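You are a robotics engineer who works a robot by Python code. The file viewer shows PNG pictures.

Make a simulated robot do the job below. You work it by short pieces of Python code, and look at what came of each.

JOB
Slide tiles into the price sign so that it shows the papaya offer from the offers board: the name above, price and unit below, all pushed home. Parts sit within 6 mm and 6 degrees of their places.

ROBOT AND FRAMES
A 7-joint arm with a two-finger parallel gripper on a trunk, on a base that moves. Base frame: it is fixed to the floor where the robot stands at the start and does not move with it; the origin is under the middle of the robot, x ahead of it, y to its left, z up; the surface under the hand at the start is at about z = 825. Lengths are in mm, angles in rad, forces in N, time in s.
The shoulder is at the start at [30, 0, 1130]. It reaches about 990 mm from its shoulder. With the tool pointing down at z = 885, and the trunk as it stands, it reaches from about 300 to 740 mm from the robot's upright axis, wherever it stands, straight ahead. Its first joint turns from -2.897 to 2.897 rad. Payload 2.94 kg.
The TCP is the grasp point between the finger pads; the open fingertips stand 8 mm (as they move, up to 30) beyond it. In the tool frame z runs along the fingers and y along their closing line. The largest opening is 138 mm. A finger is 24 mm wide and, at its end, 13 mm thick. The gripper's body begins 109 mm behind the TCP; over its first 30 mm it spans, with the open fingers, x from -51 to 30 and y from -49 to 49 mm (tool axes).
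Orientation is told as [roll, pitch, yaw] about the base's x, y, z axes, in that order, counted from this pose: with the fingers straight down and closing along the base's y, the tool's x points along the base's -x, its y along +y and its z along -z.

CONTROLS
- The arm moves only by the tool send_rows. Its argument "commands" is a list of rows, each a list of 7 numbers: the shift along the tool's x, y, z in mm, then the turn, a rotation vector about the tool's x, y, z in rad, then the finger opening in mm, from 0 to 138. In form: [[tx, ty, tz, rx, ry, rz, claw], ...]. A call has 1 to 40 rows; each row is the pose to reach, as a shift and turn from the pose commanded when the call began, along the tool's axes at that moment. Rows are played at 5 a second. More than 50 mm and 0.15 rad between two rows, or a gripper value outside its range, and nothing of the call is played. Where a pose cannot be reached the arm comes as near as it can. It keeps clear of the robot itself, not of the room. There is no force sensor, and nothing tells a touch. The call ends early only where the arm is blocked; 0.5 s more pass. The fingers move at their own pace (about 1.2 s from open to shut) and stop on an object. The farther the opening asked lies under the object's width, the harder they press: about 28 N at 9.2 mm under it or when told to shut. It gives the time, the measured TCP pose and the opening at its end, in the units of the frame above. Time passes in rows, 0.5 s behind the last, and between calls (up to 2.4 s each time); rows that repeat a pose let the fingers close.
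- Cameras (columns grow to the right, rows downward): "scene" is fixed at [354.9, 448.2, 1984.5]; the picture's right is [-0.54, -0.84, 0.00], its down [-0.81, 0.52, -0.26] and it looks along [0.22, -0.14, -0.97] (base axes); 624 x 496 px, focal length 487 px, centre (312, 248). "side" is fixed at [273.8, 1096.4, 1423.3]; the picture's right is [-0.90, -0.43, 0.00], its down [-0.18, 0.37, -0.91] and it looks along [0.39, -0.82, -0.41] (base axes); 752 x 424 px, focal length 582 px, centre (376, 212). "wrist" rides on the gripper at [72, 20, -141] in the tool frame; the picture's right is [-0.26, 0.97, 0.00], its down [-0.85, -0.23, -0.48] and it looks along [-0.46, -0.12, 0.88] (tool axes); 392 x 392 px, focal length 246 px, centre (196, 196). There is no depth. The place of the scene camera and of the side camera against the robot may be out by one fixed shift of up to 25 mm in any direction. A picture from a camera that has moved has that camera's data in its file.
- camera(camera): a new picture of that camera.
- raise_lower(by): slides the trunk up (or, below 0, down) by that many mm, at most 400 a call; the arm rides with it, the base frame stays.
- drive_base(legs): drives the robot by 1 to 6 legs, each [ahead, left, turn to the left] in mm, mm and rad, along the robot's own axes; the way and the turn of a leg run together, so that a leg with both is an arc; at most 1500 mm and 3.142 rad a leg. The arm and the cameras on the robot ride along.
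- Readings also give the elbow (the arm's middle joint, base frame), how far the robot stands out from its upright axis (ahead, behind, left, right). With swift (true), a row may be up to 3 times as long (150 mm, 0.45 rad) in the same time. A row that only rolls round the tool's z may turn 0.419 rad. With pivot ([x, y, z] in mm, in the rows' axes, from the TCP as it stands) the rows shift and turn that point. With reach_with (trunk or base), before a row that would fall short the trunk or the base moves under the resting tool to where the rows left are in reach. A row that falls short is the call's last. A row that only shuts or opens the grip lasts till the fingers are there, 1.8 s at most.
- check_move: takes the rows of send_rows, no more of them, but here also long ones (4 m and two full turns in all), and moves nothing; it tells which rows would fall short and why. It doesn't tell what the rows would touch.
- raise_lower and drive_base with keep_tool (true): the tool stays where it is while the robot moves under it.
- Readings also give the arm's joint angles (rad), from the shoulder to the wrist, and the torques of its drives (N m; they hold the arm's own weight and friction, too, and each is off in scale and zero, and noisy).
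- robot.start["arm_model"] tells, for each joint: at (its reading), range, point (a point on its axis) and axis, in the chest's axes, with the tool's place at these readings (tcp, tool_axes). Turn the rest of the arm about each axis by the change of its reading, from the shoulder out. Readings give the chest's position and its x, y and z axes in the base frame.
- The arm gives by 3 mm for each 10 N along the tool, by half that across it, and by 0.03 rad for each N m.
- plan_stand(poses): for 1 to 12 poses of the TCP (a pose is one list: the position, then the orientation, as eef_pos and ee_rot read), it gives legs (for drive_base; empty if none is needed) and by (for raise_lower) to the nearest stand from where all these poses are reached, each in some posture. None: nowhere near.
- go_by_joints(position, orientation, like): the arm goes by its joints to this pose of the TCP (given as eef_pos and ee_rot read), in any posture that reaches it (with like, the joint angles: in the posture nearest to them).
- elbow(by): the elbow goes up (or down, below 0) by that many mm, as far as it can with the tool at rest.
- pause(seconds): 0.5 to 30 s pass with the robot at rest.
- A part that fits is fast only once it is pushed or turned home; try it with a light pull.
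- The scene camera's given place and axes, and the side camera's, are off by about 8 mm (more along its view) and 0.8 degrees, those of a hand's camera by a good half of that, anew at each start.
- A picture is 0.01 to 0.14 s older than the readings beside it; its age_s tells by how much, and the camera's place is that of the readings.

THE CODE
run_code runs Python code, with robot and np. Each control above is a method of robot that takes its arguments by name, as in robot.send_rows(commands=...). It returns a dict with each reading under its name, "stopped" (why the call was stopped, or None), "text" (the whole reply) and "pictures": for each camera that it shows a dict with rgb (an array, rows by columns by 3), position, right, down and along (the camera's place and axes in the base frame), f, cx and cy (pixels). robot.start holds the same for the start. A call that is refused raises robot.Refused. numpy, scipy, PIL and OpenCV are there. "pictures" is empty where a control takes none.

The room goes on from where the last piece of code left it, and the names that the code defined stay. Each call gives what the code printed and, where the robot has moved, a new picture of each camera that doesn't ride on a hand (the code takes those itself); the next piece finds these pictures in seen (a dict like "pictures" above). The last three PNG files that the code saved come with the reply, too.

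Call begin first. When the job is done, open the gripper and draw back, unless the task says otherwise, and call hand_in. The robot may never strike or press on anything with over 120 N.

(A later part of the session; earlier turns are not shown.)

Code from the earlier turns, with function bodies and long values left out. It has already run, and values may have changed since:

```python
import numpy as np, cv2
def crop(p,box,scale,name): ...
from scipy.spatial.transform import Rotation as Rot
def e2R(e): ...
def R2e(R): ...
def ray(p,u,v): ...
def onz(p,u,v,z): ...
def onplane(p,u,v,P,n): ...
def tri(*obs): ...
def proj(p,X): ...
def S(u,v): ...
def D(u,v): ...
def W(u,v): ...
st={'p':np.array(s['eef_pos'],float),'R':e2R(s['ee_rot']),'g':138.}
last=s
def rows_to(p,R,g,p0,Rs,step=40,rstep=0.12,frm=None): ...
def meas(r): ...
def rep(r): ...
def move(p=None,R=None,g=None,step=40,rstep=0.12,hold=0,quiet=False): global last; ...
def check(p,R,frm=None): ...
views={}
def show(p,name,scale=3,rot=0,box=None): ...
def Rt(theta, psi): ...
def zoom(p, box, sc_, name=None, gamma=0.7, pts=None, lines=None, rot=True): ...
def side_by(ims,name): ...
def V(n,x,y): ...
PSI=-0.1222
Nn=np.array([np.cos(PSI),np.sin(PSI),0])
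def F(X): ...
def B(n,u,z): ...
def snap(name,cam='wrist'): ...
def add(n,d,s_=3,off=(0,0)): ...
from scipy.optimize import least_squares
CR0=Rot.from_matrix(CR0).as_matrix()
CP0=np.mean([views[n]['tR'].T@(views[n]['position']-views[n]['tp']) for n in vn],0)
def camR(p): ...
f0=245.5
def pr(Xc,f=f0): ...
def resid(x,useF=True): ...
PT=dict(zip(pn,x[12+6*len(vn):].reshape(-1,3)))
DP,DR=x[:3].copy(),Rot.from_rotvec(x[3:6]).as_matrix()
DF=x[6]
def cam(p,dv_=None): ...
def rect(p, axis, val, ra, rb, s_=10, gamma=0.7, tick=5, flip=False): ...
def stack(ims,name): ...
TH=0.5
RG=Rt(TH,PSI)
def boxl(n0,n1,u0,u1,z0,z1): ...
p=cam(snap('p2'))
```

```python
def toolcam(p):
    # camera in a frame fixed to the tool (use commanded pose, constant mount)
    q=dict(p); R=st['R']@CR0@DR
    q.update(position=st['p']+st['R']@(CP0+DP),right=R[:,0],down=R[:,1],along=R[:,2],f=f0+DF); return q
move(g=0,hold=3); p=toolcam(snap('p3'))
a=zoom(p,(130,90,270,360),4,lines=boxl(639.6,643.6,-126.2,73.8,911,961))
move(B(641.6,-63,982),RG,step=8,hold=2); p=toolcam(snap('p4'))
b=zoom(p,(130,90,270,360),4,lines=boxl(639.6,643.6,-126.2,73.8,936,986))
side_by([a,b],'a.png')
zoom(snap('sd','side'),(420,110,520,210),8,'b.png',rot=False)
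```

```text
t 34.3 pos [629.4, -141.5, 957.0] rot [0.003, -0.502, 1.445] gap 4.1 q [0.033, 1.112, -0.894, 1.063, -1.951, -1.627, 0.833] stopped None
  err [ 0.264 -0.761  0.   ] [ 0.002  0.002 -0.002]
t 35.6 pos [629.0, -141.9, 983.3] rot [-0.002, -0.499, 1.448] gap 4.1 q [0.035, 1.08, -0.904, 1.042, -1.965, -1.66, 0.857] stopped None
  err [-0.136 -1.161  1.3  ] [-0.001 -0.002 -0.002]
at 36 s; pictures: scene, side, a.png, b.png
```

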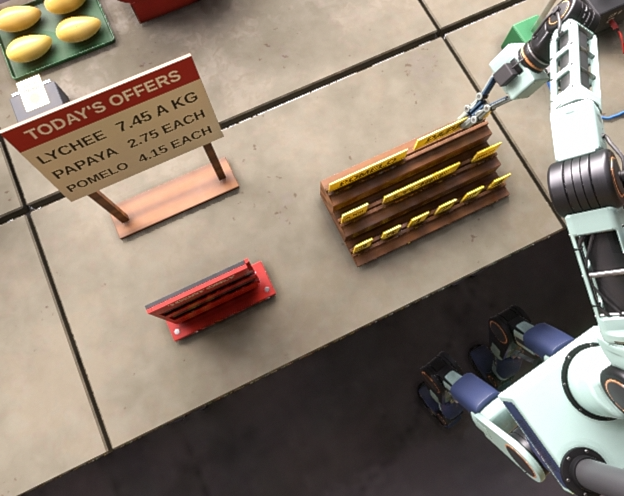

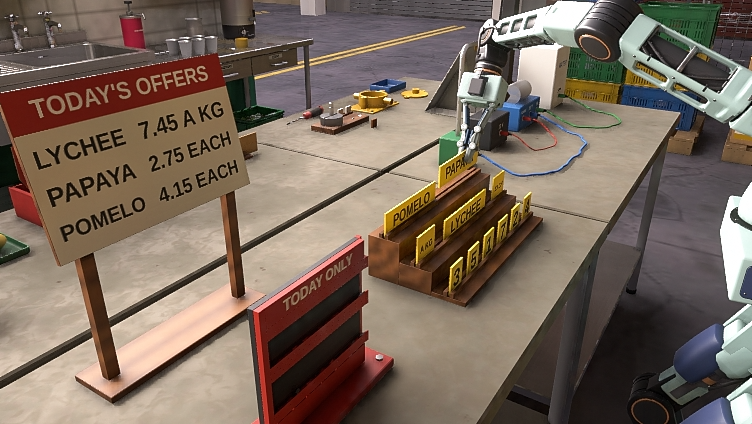

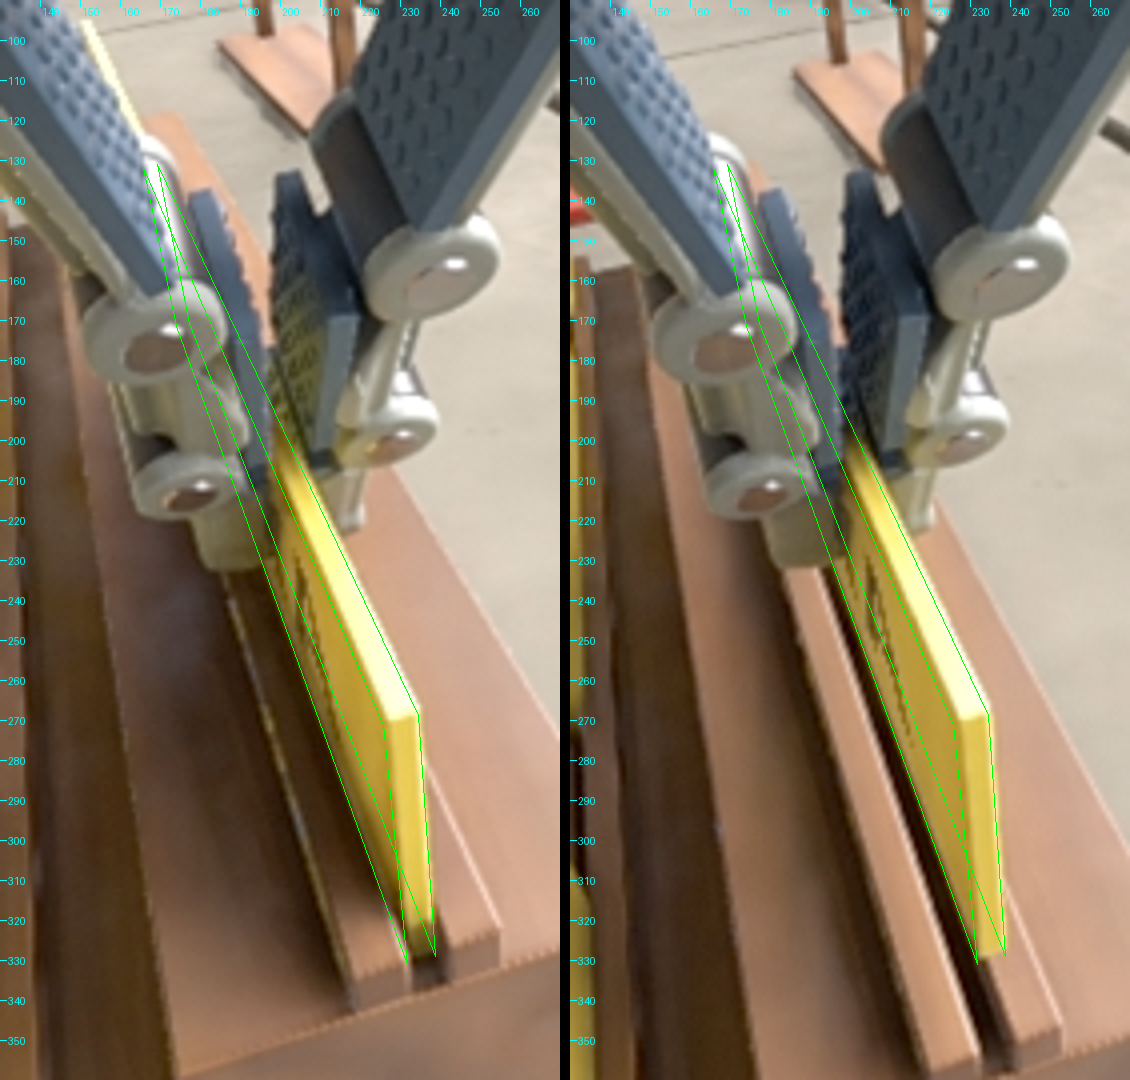

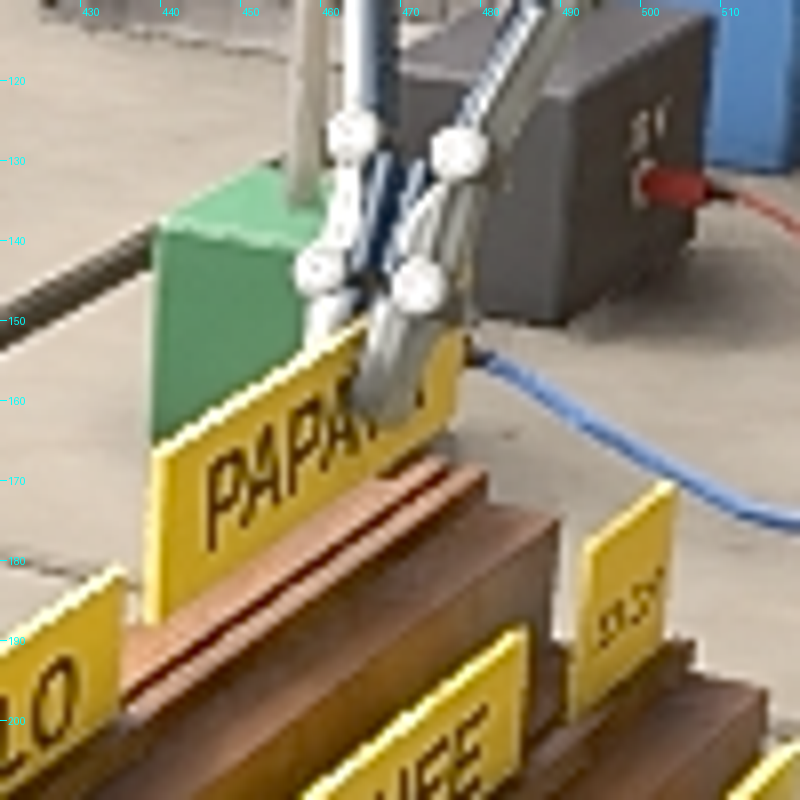

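```python
move(B(641.6,-63,1060),RG,step=25,quiet=True)
move(B(534,370,1060),RG,step=30,quiet=True)
move(B(534,374,999.5),RG,step=15,hold=3)
def signlines():
    L=[]
    for z0,z1 in ((951,1006),(880,945)):
        L.append([B(529.5,526,z0),B(538.5,526,z0),B(538.5,526,z1),B(529.5,526,z1),B(529.5,526,z0)])
    L.append([B(545.3,526,838),B(545.3,526,1043.6)])
    c=PT['boltR']; L.append([c+6*np.array([np.cos(t),np.sin(t),0]) for t in np.linspace(0,2*np.pi,13)])
    return L
def held(du0,du1,dz0,dz1):
    n,u,z=F(st['p']); return boxl(n-2,n+2,u+du0,u+du1,z+dz0,z+dz1)
pv=snap('i1')
side_by([zoom(toolcam(pv),(120,60,270,360),4,lines=signlines()+held(-63.2,136.8,-46,4)),zoom(pv,(120,60,270,360),4)],'a.png')
zoom(snap('sd','side'),(320,200,450,330),8,'b.png',rot=False)
zoom(snap('sc','scene'),(210,210,330,310),8,'c.png',rot=False)
print(F(cam(pv)['position'])-F(toolcam(pv)['position']), Rot.from_matrix(camR(pv)@CR0.T@RG.T).as_rotvec())
```

```text
t 41.8 pos [577.0, 305.0, 998.0] rot [-0.002, -0.499, 1.446] gap 4.1 q [-0.906, 0.857, -0.948, 1.489, -1.885, -1.243, 1.337] stopped None
  err [ 1.393 -1.119 -1.5  ] [-0.001 -0.002 -0.004]
[-0.652 -1.577  0.895] [-0.002 -0.001  0.002]
at 42 s; pictures: scene, side, a.png, b.png, c.png
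```

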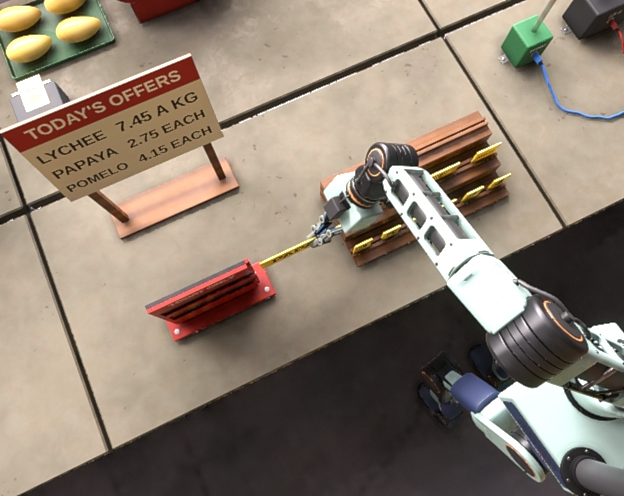

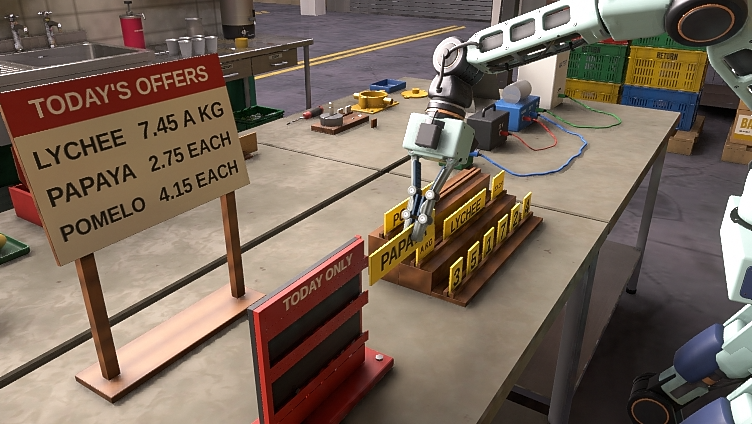

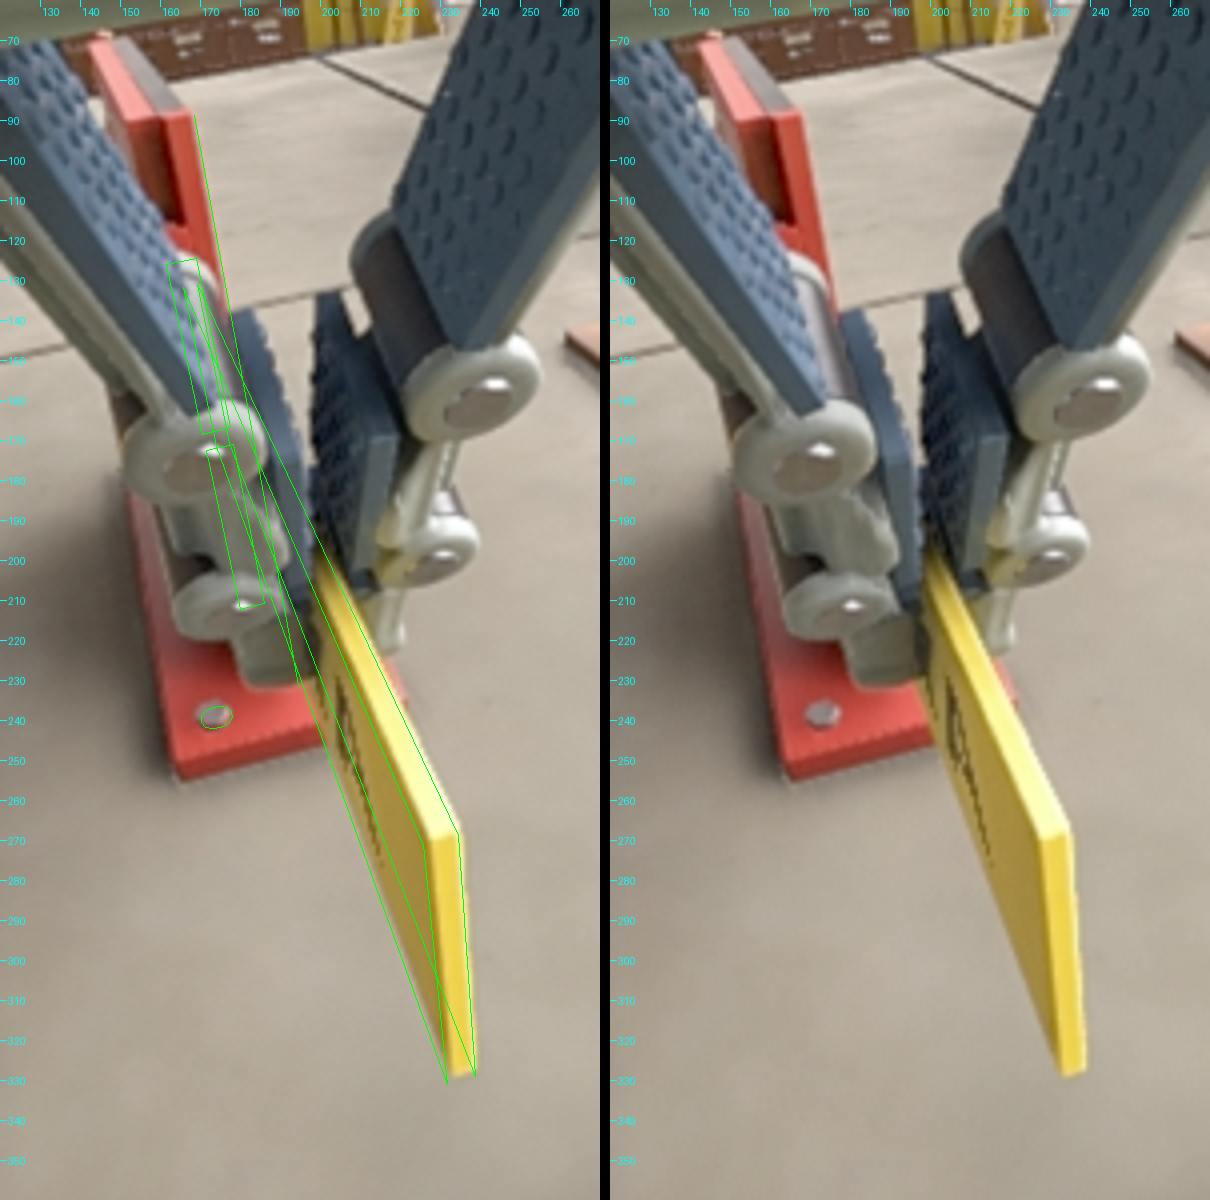

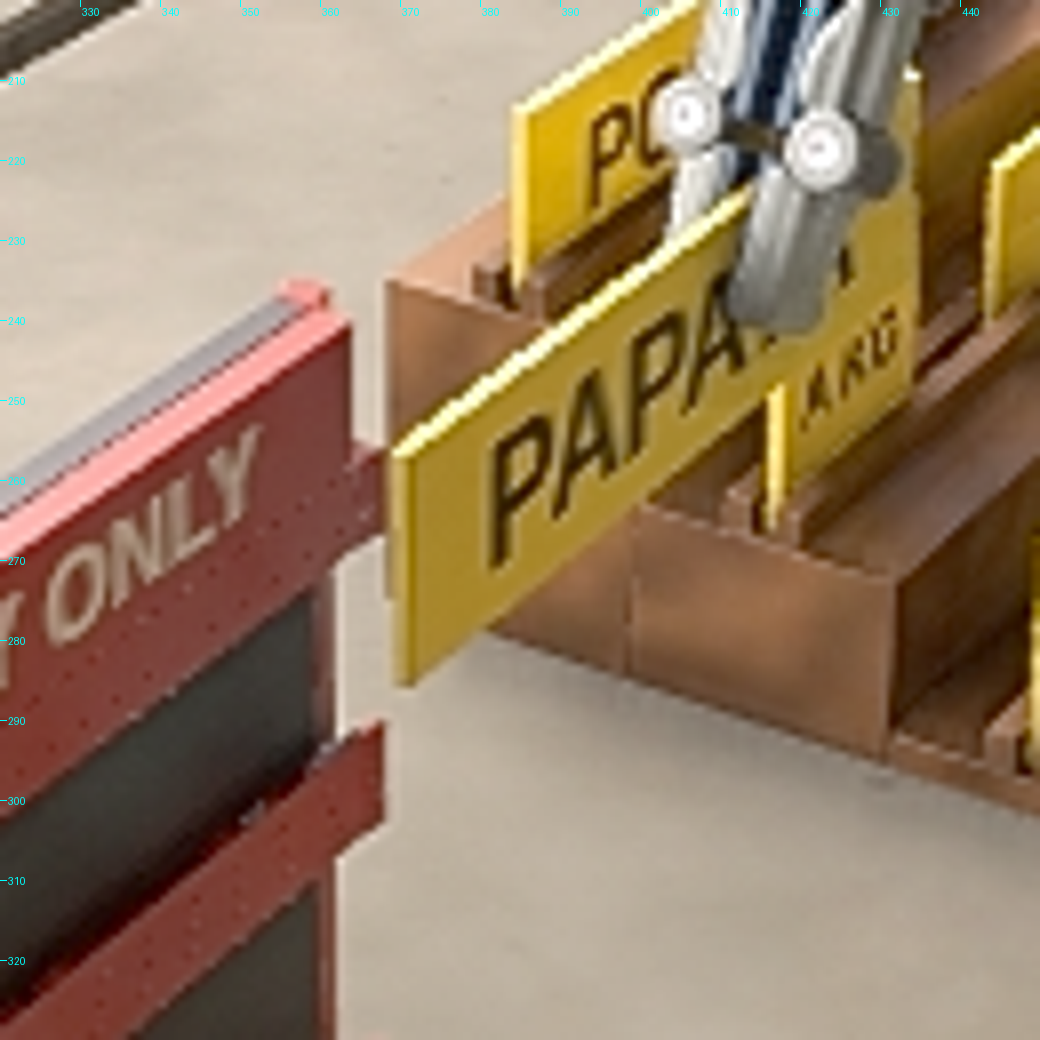

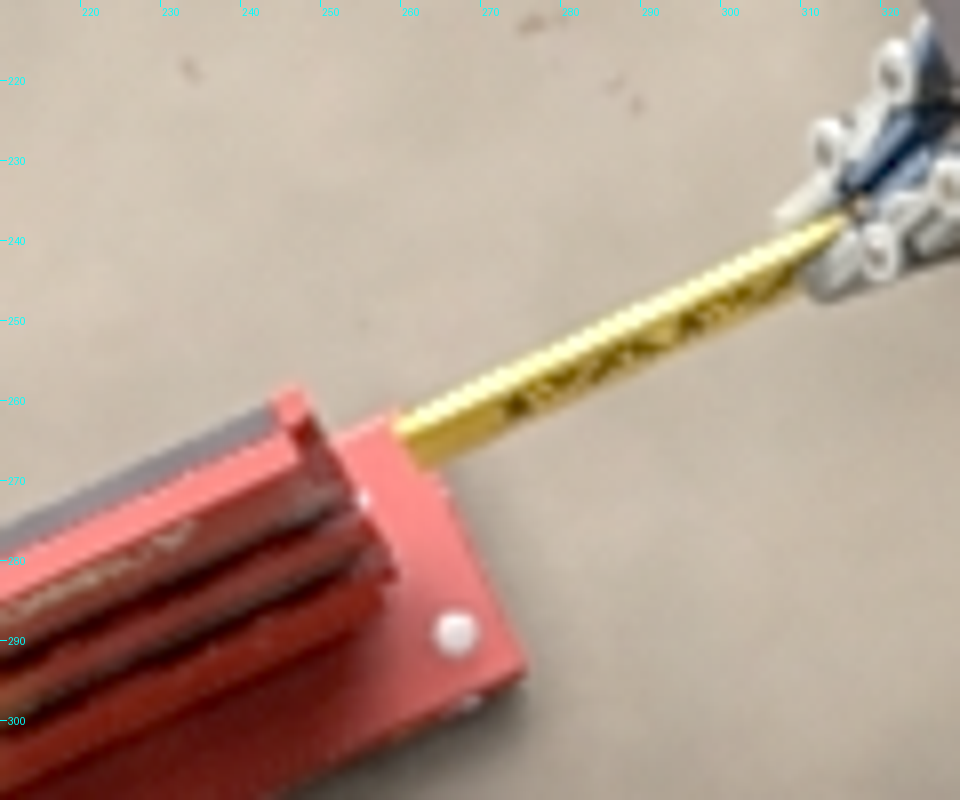

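```python
def fitcam(p,pairs):
    R=camR(p);P=np.array([a for a,b in pairs]);uv=np.array([b for a,b in pairs])
    def mk(x):
        Rn=Rot.from_rotvec(x[3:]).as_matrix()@R; q=dict(p); q.update(position=p['position']+x[:3],right=Rn[:,0],down=Rn[:,1],along=Rn[:,2]); return q
    so=least_squares(lambda x:np.r_[((proj(mk(x),P)-uv)/0.4).ravel(),x[:3]/20,x[3:]/0.015],np.zeros(6),x_scale=[10,10,10,.01,.01,.01])
    print(so.x,(proj(mk(so.x),P)-uv).round(2).tolist()); return mk(so.x)
c8=lambda x,y:(320+x/8,200+y/8); c35=lambda x,y:(230+x/3.5,130+y/3.5); c8b=lambda x,y:(420+x/8,110+y/8)
SD=fitcam(views['sd'],[(B(527,526,998),c8(385,532)),(B(527,526,959),c8(384,720)),(B(527,526,936.7),c8(384,822)),(B(528.5,534.5,1043.5),c8(350,322)),
 (B(642.5,293.6,961),c8(519,109)),(B(573,293.6,931),c8(777,388)),(PT['boltR'],c35(522,795)),(B(572,-61.5,931),c8b(586,541)),(B(572,-126.4,931),c8b(670,484)),(B(527,526,888),c35(484,700)),(B(503,293.6,891),c35(773,480))])
def withcam(C,p): q=dict(C); q['rgb']=p['rgb']; return q
zoom(withcam(SD,views['sd']),(340,220,440,320),10,'a.png',rot=False,lines=signlines()[:2]+held(-63.2,136.8,-46,4)[:1])
for uv in [c8(413,458),c8(416,686)]: print(F(onplane(SD,*uv,B(532,0,0),Nn)))
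```

```text
[-16.665  13.609  -8.404   0.     -0.004   0.003] [[-0.34, 0.67], [0.04, 0.38], [0.19, 0.52], [-0.55, 0.75], [0.27, 2.03], [0.21, -9.48], [0.3, 0.22], [-0.17, 2.19], [-0.1, 0.99], [0.21, 0.49], [0.0, 1.17]]
[ 532.     508.172 1004.491]
[532.   507.78 955.83]
at 42 s; pictures: a.png
```

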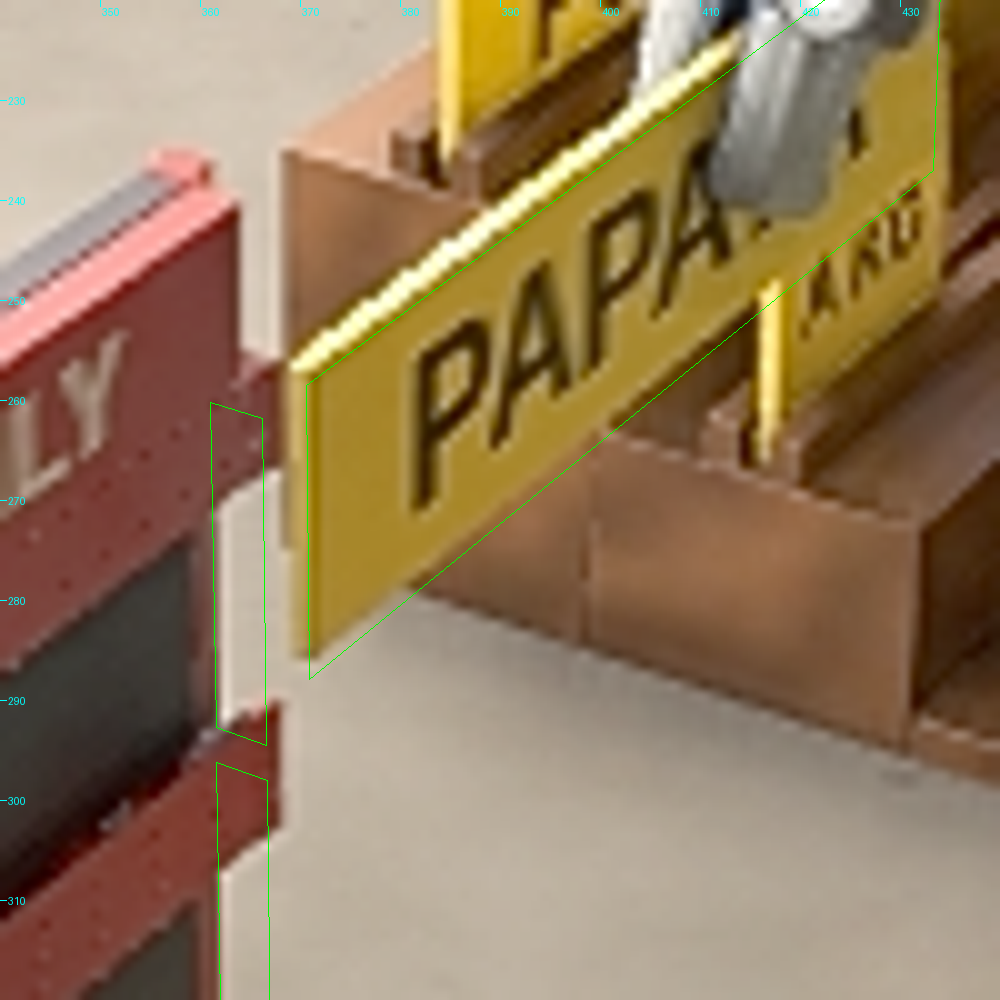

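```python
SD=fitcam(views['sd'],[(B(527,526,998),c8(385,532)),(B(527,526,959),c8(384,720)),(B(527,526,936.7),c8(384,822)),(B(528.5,534.5,1043.5),c8(350,322)),
 (B(642.5,293.6,961),c8(519,109)),(B(573,293.6,931),c35(655,377)),(PT['boltR'],c35(522,795)),(B(572,-61.5,931),c8b(586,541)),(B(572,-126.4,931),c8b(670,484)),(B(527,526,888),c35(484,700)),(B(503,293.6,891),c35(773,480))])
move(B(533.6,384,999.3),RG,step=5,hold=2)
zoom(withcam(SD,snap('sd','side')),(340,220,440,320),10,'a.png',rot=False,lines=signlines()[:2]+held(-63.2,136.8,-46,4)[:1])
zoom(snap('sc','scene'),(230,240,290,300),12,'c.png',rot=False)
pv=snap('i2');zoom(toolcam(pv),(120,60,270,360),4,'b.png',lines=signlines()+held(-63.2,136.8,-46,4))
```

```text
[-7.539  7.749 -7.941  0.003  0.006  0.   ] [[-0.06, -0.02], [0.1, -0.18], [0.13, 0.02], [-0.03, -0.1], [0.11, 0.28], [0.16, -0.03], [-0.18, -0.05], [-0.11, 0.5], [-0.05, -0.75], [-0.11, 0.08], [0.03, 0.26]]
t 42.9 pos [577.7, 314.4, 1000.8] rot [-0.002, -0.499, 1.446] gap 4.1 q [-0.913, 0.866, -0.942, 1.468, -1.883, -1.239, 1.36] stopped None
  err [ 1.271 -1.693  1.5  ] [-0.001 -0.002 -0.004]
at 43 s; pictures: scene, side, a.png, c.png, b.png
```

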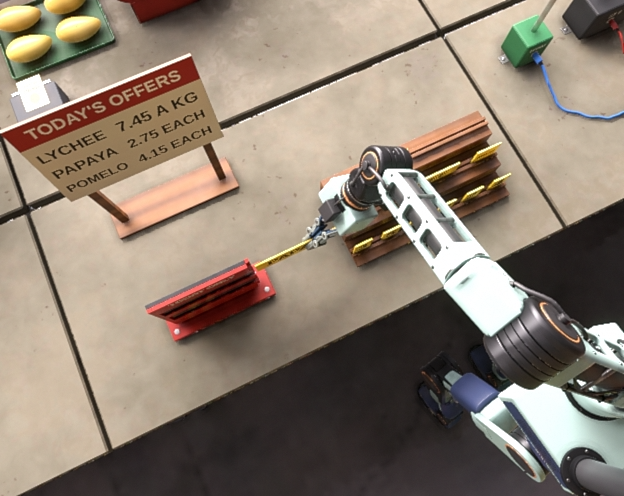

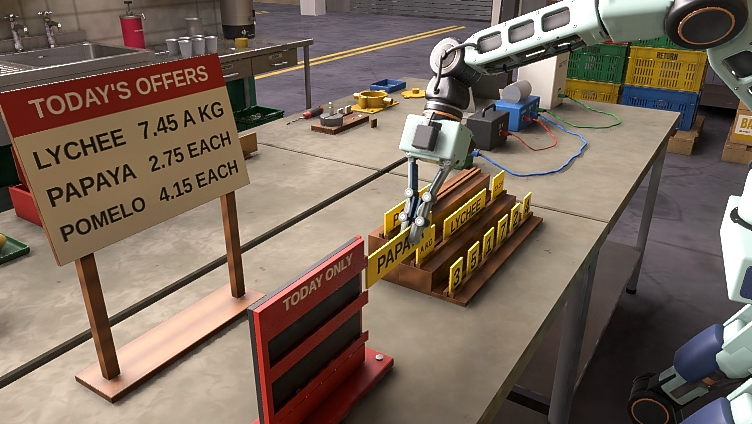

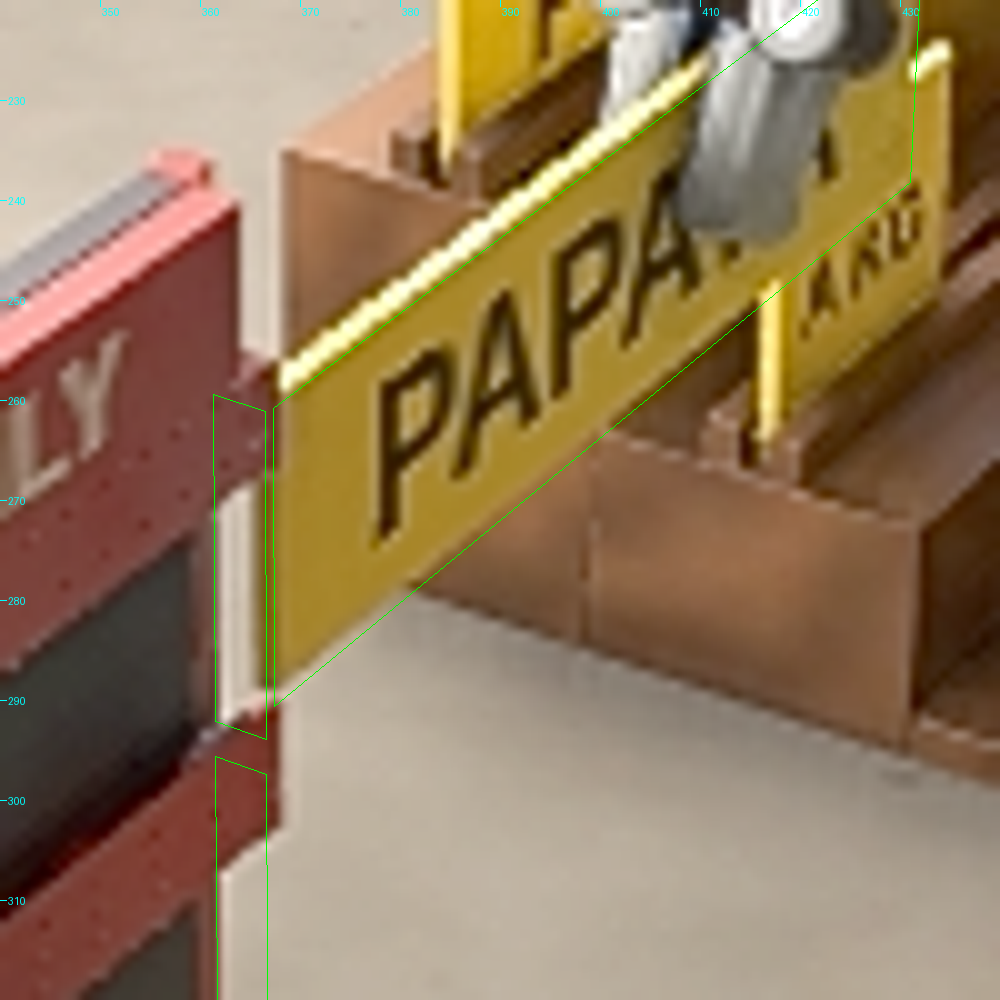

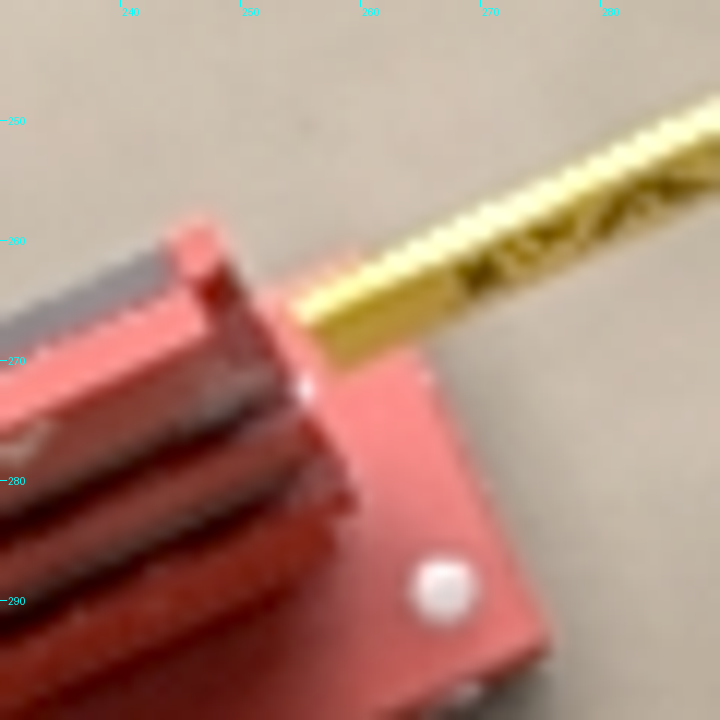

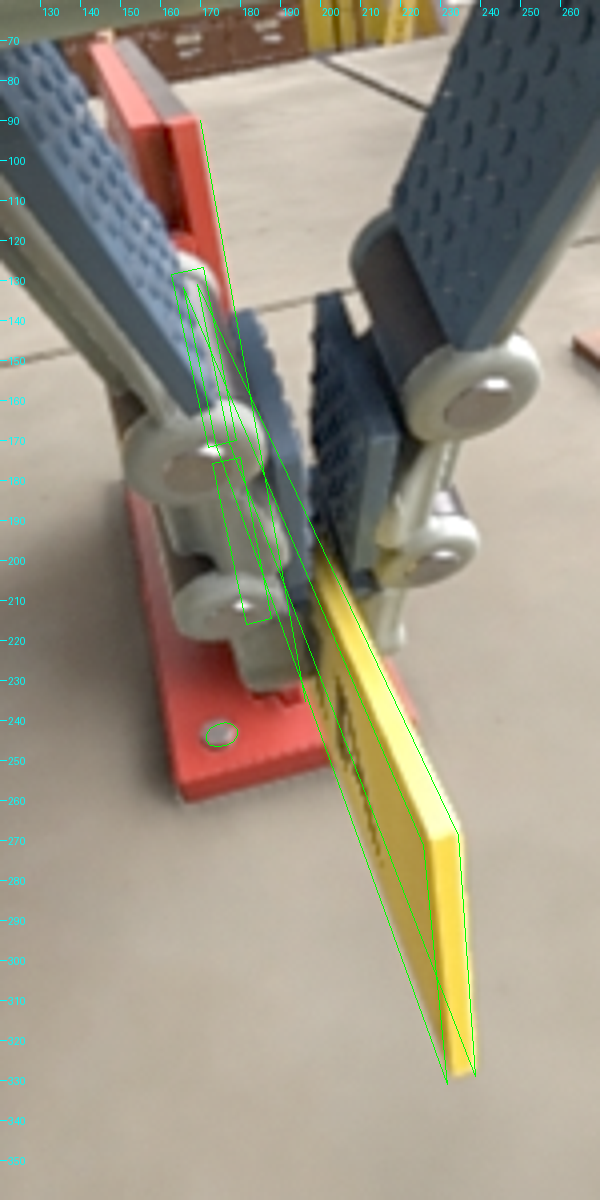

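```python
def look(hl=None,box=(335,220,440,320),name='i'):
    L=signlines()[:2]+([] if hl is None else held(*hl)[:1])
    a=zoom(withcam(SD,snap('sd','side')),box,8,rot=False,lines=L)
    pv=snap(name);b=zoom(toolcam(pv),(120,60,270,360),8*(box[3]-box[1])/300,lines=signlines()+([] if hl is None else held(*hl)))
    side_by([a,b],'a.png')
HP=(-63.2,136.8,-46,4)
move(B(533.6,384,998.5),RG,quiet=True)
move(B(533.6,404,998.5),RG,step=2.5,hold=1)
print(last['joint torques'])
look(HP)
```

```text
t 45.5 pos [579.5, 334.2, 999.2] rot [-0.002, -0.499, 1.447] gap 4.1 q [-0.923, 0.885, -0.932, 1.424, -1.88, -1.234, 1.405] stopped None
  err [ 0.633 -1.744  0.7  ] [-0.001 -0.002 -0.003]
[-1.53, -19.53, -4.51, -5.7, 0.87, 0.2, 0.09]
at 45 s; pictures: scene, side, a.png
```

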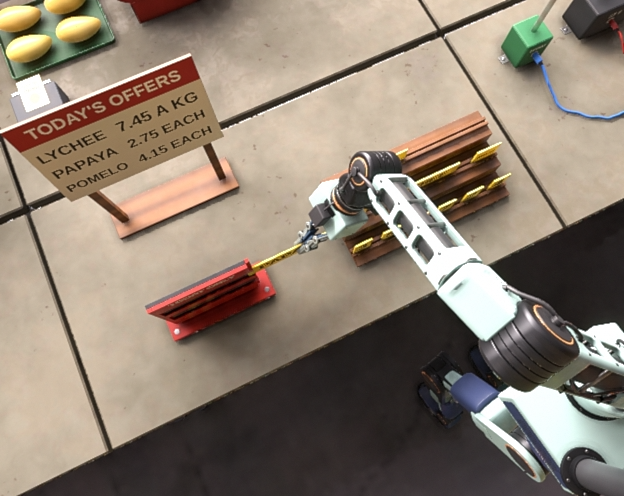

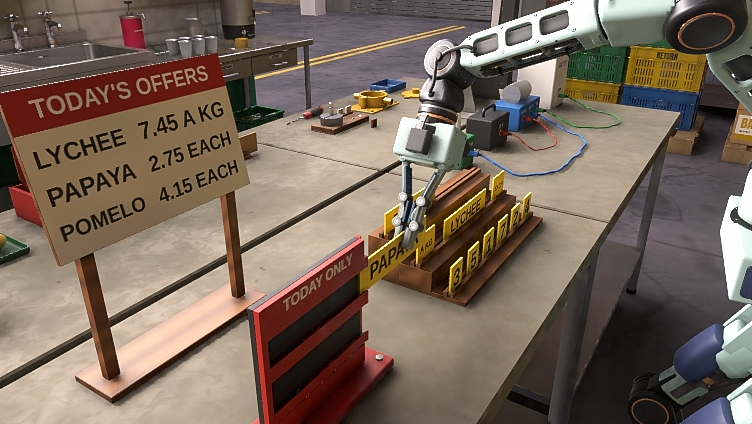

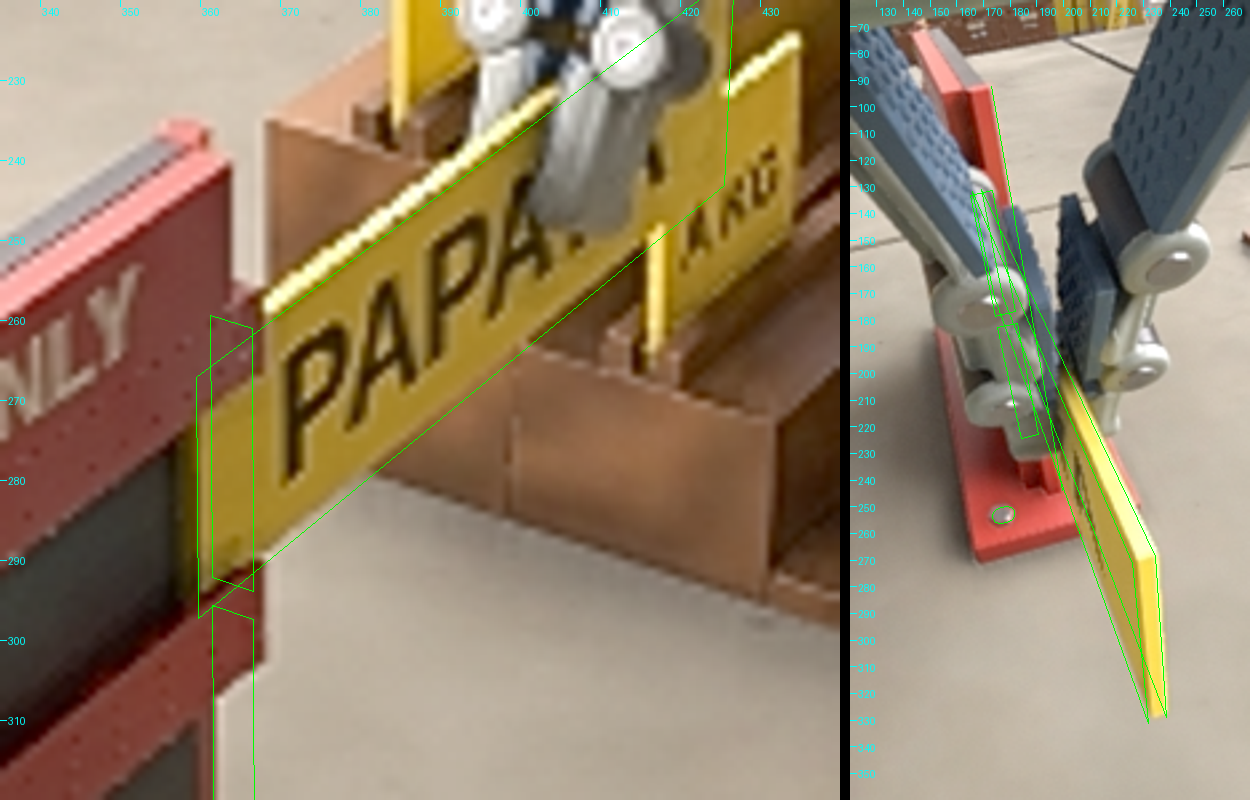

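```python
move(B(533.6,450,998.5),RG,step=5,hold=1); print(last['joint torques'])
move(B(533.6,495,998.5),RG,step=5,hold=1); print(last['joint torques'])
look(HP,box=(310,220,415,320))
```

```text
t 47.8 pos [585.1, 381.8, 997.8] rot [0.0, -0.499, 1.447] gap 4.1 q [-0.939, 0.935, -0.911, 1.309, -1.874, -1.225, 1.513] stopped None
  err [ 0.626  0.199 -0.7  ] [-0.001  0.    -0.002]
[-1.39, -20.53, -4.46, -6.26, 0.99, 0.43, 0.13]
t 50.1 pos [589.3, 426.3, 997.9] rot [0.0, -0.499, 1.447] gap 4.1 q [-0.946, 0.995, -0.897, 1.171, -1.874, -1.225, 1.63] stopped None
  err [-0.659  0.035 -0.6  ] [-0.001  0.    -0.002]
[-0.89, -21.89, -4.35, -5.64, 0.78, 0.56, 0.12]
at 50 s; pictures: scene, side, a.png
```

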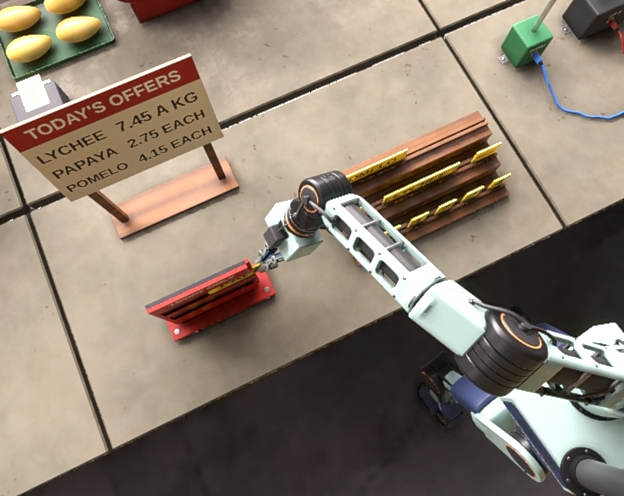

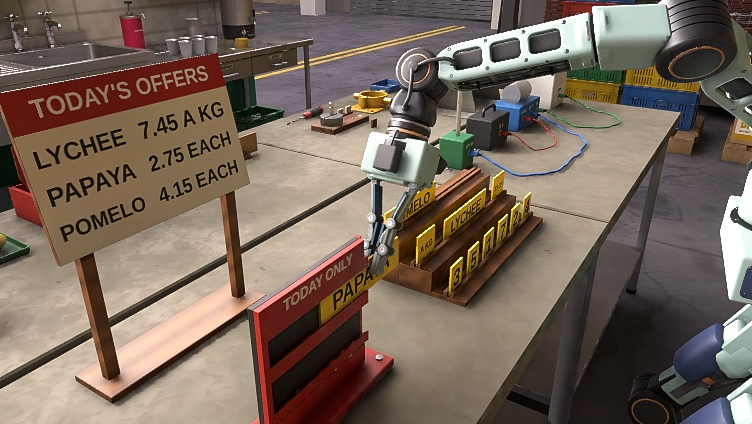

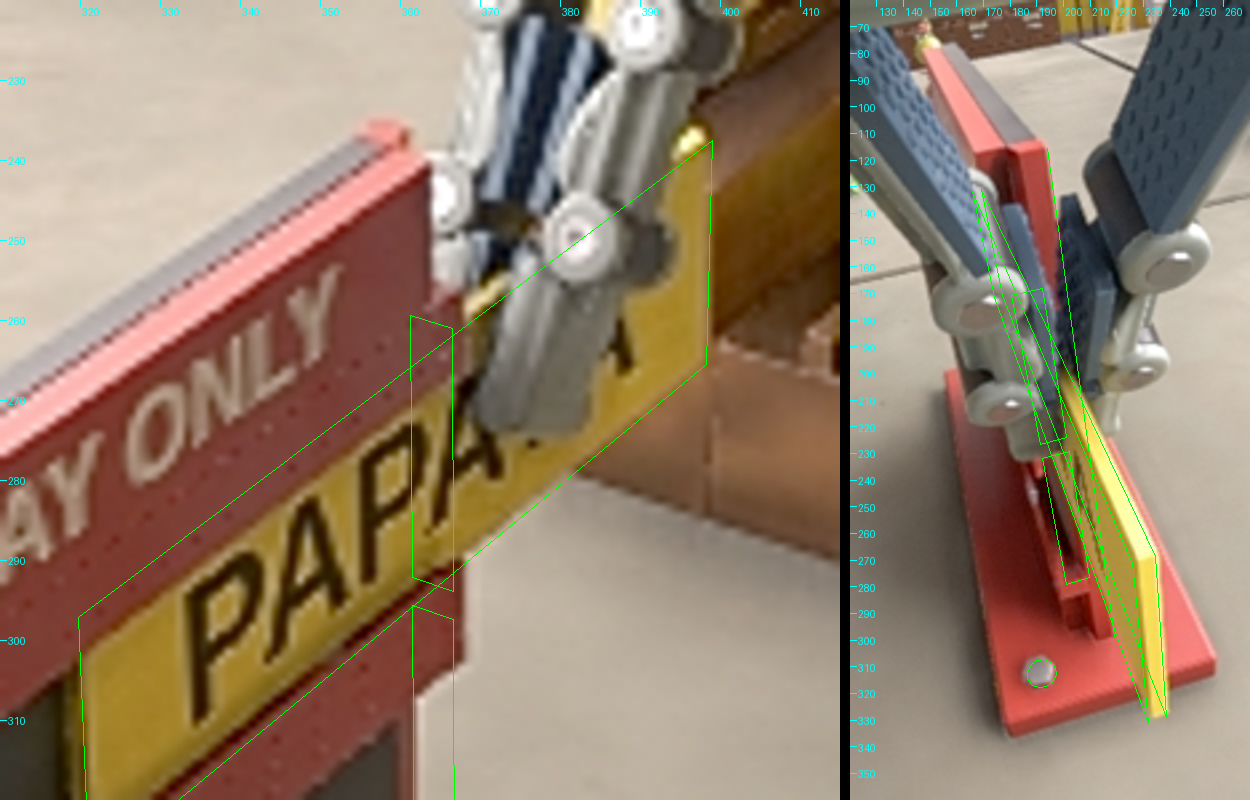

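```python
move(g=16,hold=2)
move(B(533.8,428,996),RG,step=20,hold=2)
n_,u_,z_=F(st['p'])
HP=(432-428,632-428,953-996,1003-996)
look(HP,box=(310,220,415,320))
```

```text
t 51.1 pos [589.3, 425.9, 997.8] rot [-0.002, -0.499, 1.447] gap 15.9 q [-0.946, 0.993, -0.895, 1.175, -1.873, -1.223, 1.628] stopped None
  err [-0.659 -0.365 -0.7  ] [-0.001 -0.002 -0.003]
t 52.4 pos [581.7, 360.1, 995.7] rot [-0.002, -0.501, 1.447] gap 15.9 q [-0.929, 0.908, -0.906, 1.372, -1.881, -1.216, 1.457] stopped None
  err [-0.291  0.36  -0.3  ] [ 0.001 -0.002 -0.003]
at 52 s; pictures: scene, side, a.png
```

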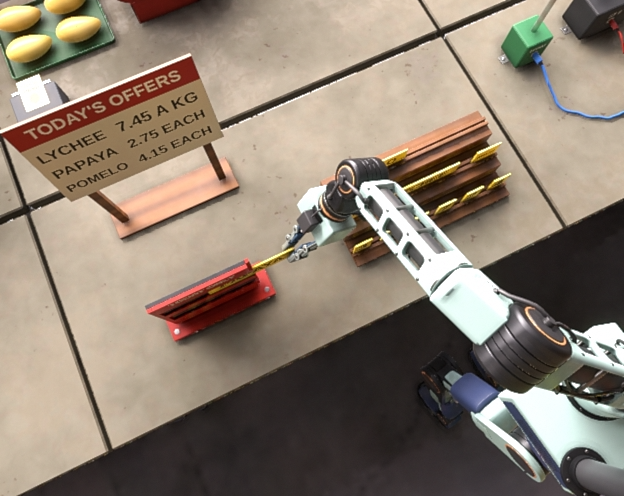

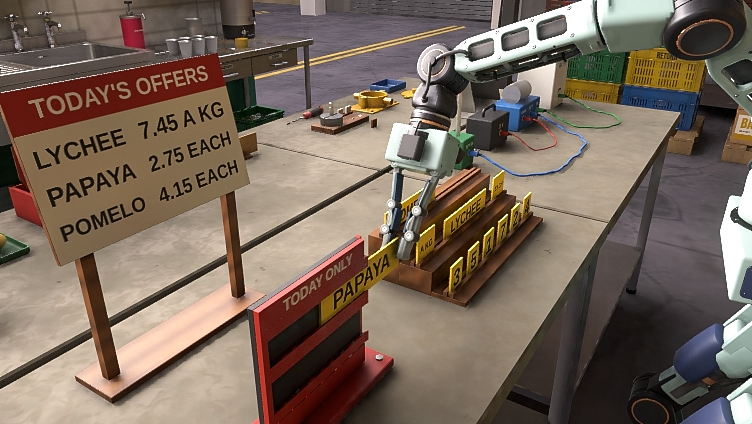

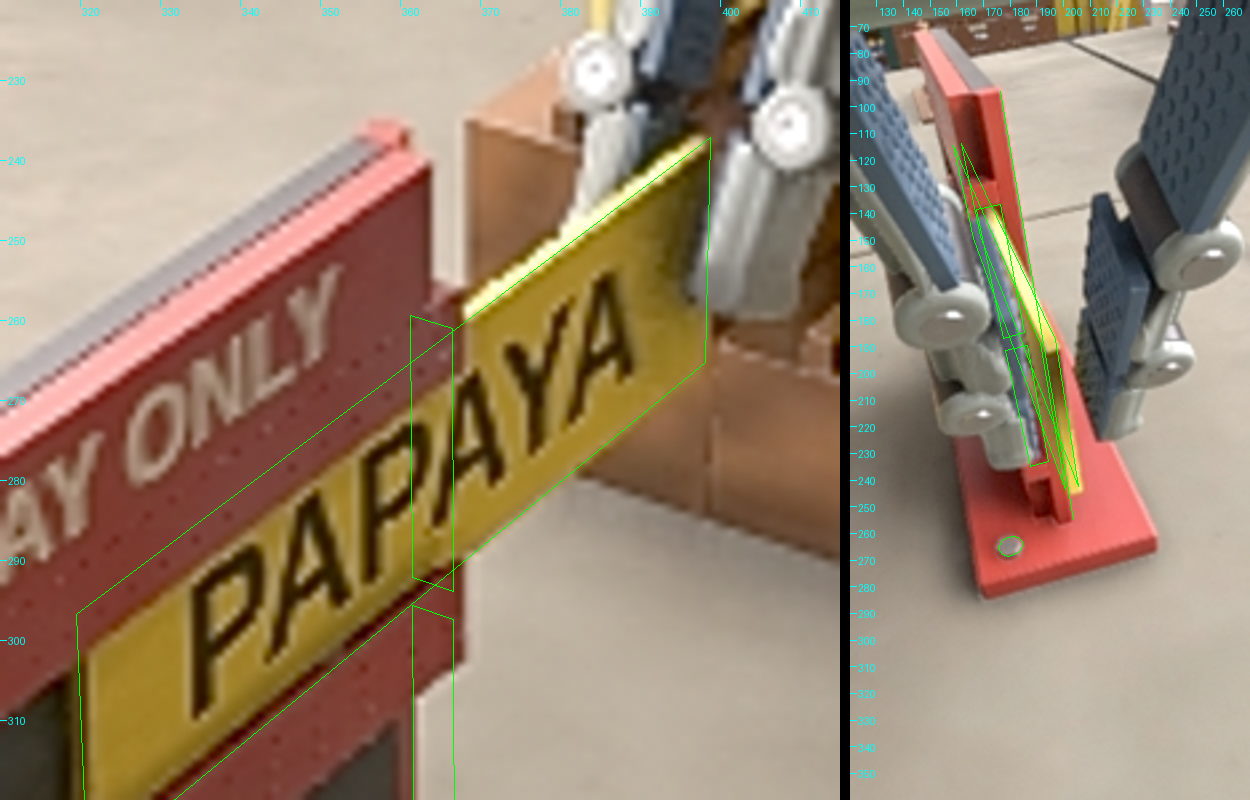

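```python
move(B(534.2,428,996),RG,g=16,quiet=True)
move(g=0,hold=2)
a=rect(withcam(SD,snap('sd','side')),'n',531.5,(400,480),(940,1030),7)
b=rect(withcam(SD,views['sd']),'n',520,(400,480),(940,1030),7)
side_by([a,b],'b.png')
move(B(534,494,996),RG,step=5,hold=1); print(last['joint torques'])
look(HP,box=(310,220,415,320))
```

```text
t 54.1 pos [582.4, 358.9, 995.7] rot [-0.002, -0.501, 1.451] gap 3.8 q [-0.925, 0.909, -0.906, 1.365, -1.883, -1.22, 1.457] stopped None
  err [ 0.012 -0.791 -0.3  ] [ 0.001 -0.002  0.001]
t 57.3 pos [590.7, 425.4, 996.7] rot [-0.003, -0.496, 1.454] gap 3.8 q [-0.941, 0.993, -0.885, 1.171, -1.883, -1.218, 1.63] stopped None
  err [0.465 0.176 0.7  ] [-0.004 -0.002  0.004]
[-1.23, -21.07, -3.56, -6.09, 0.96, 0.68, 0.04]
at 57 s; pictures: scene, side, b.png, a.png
```

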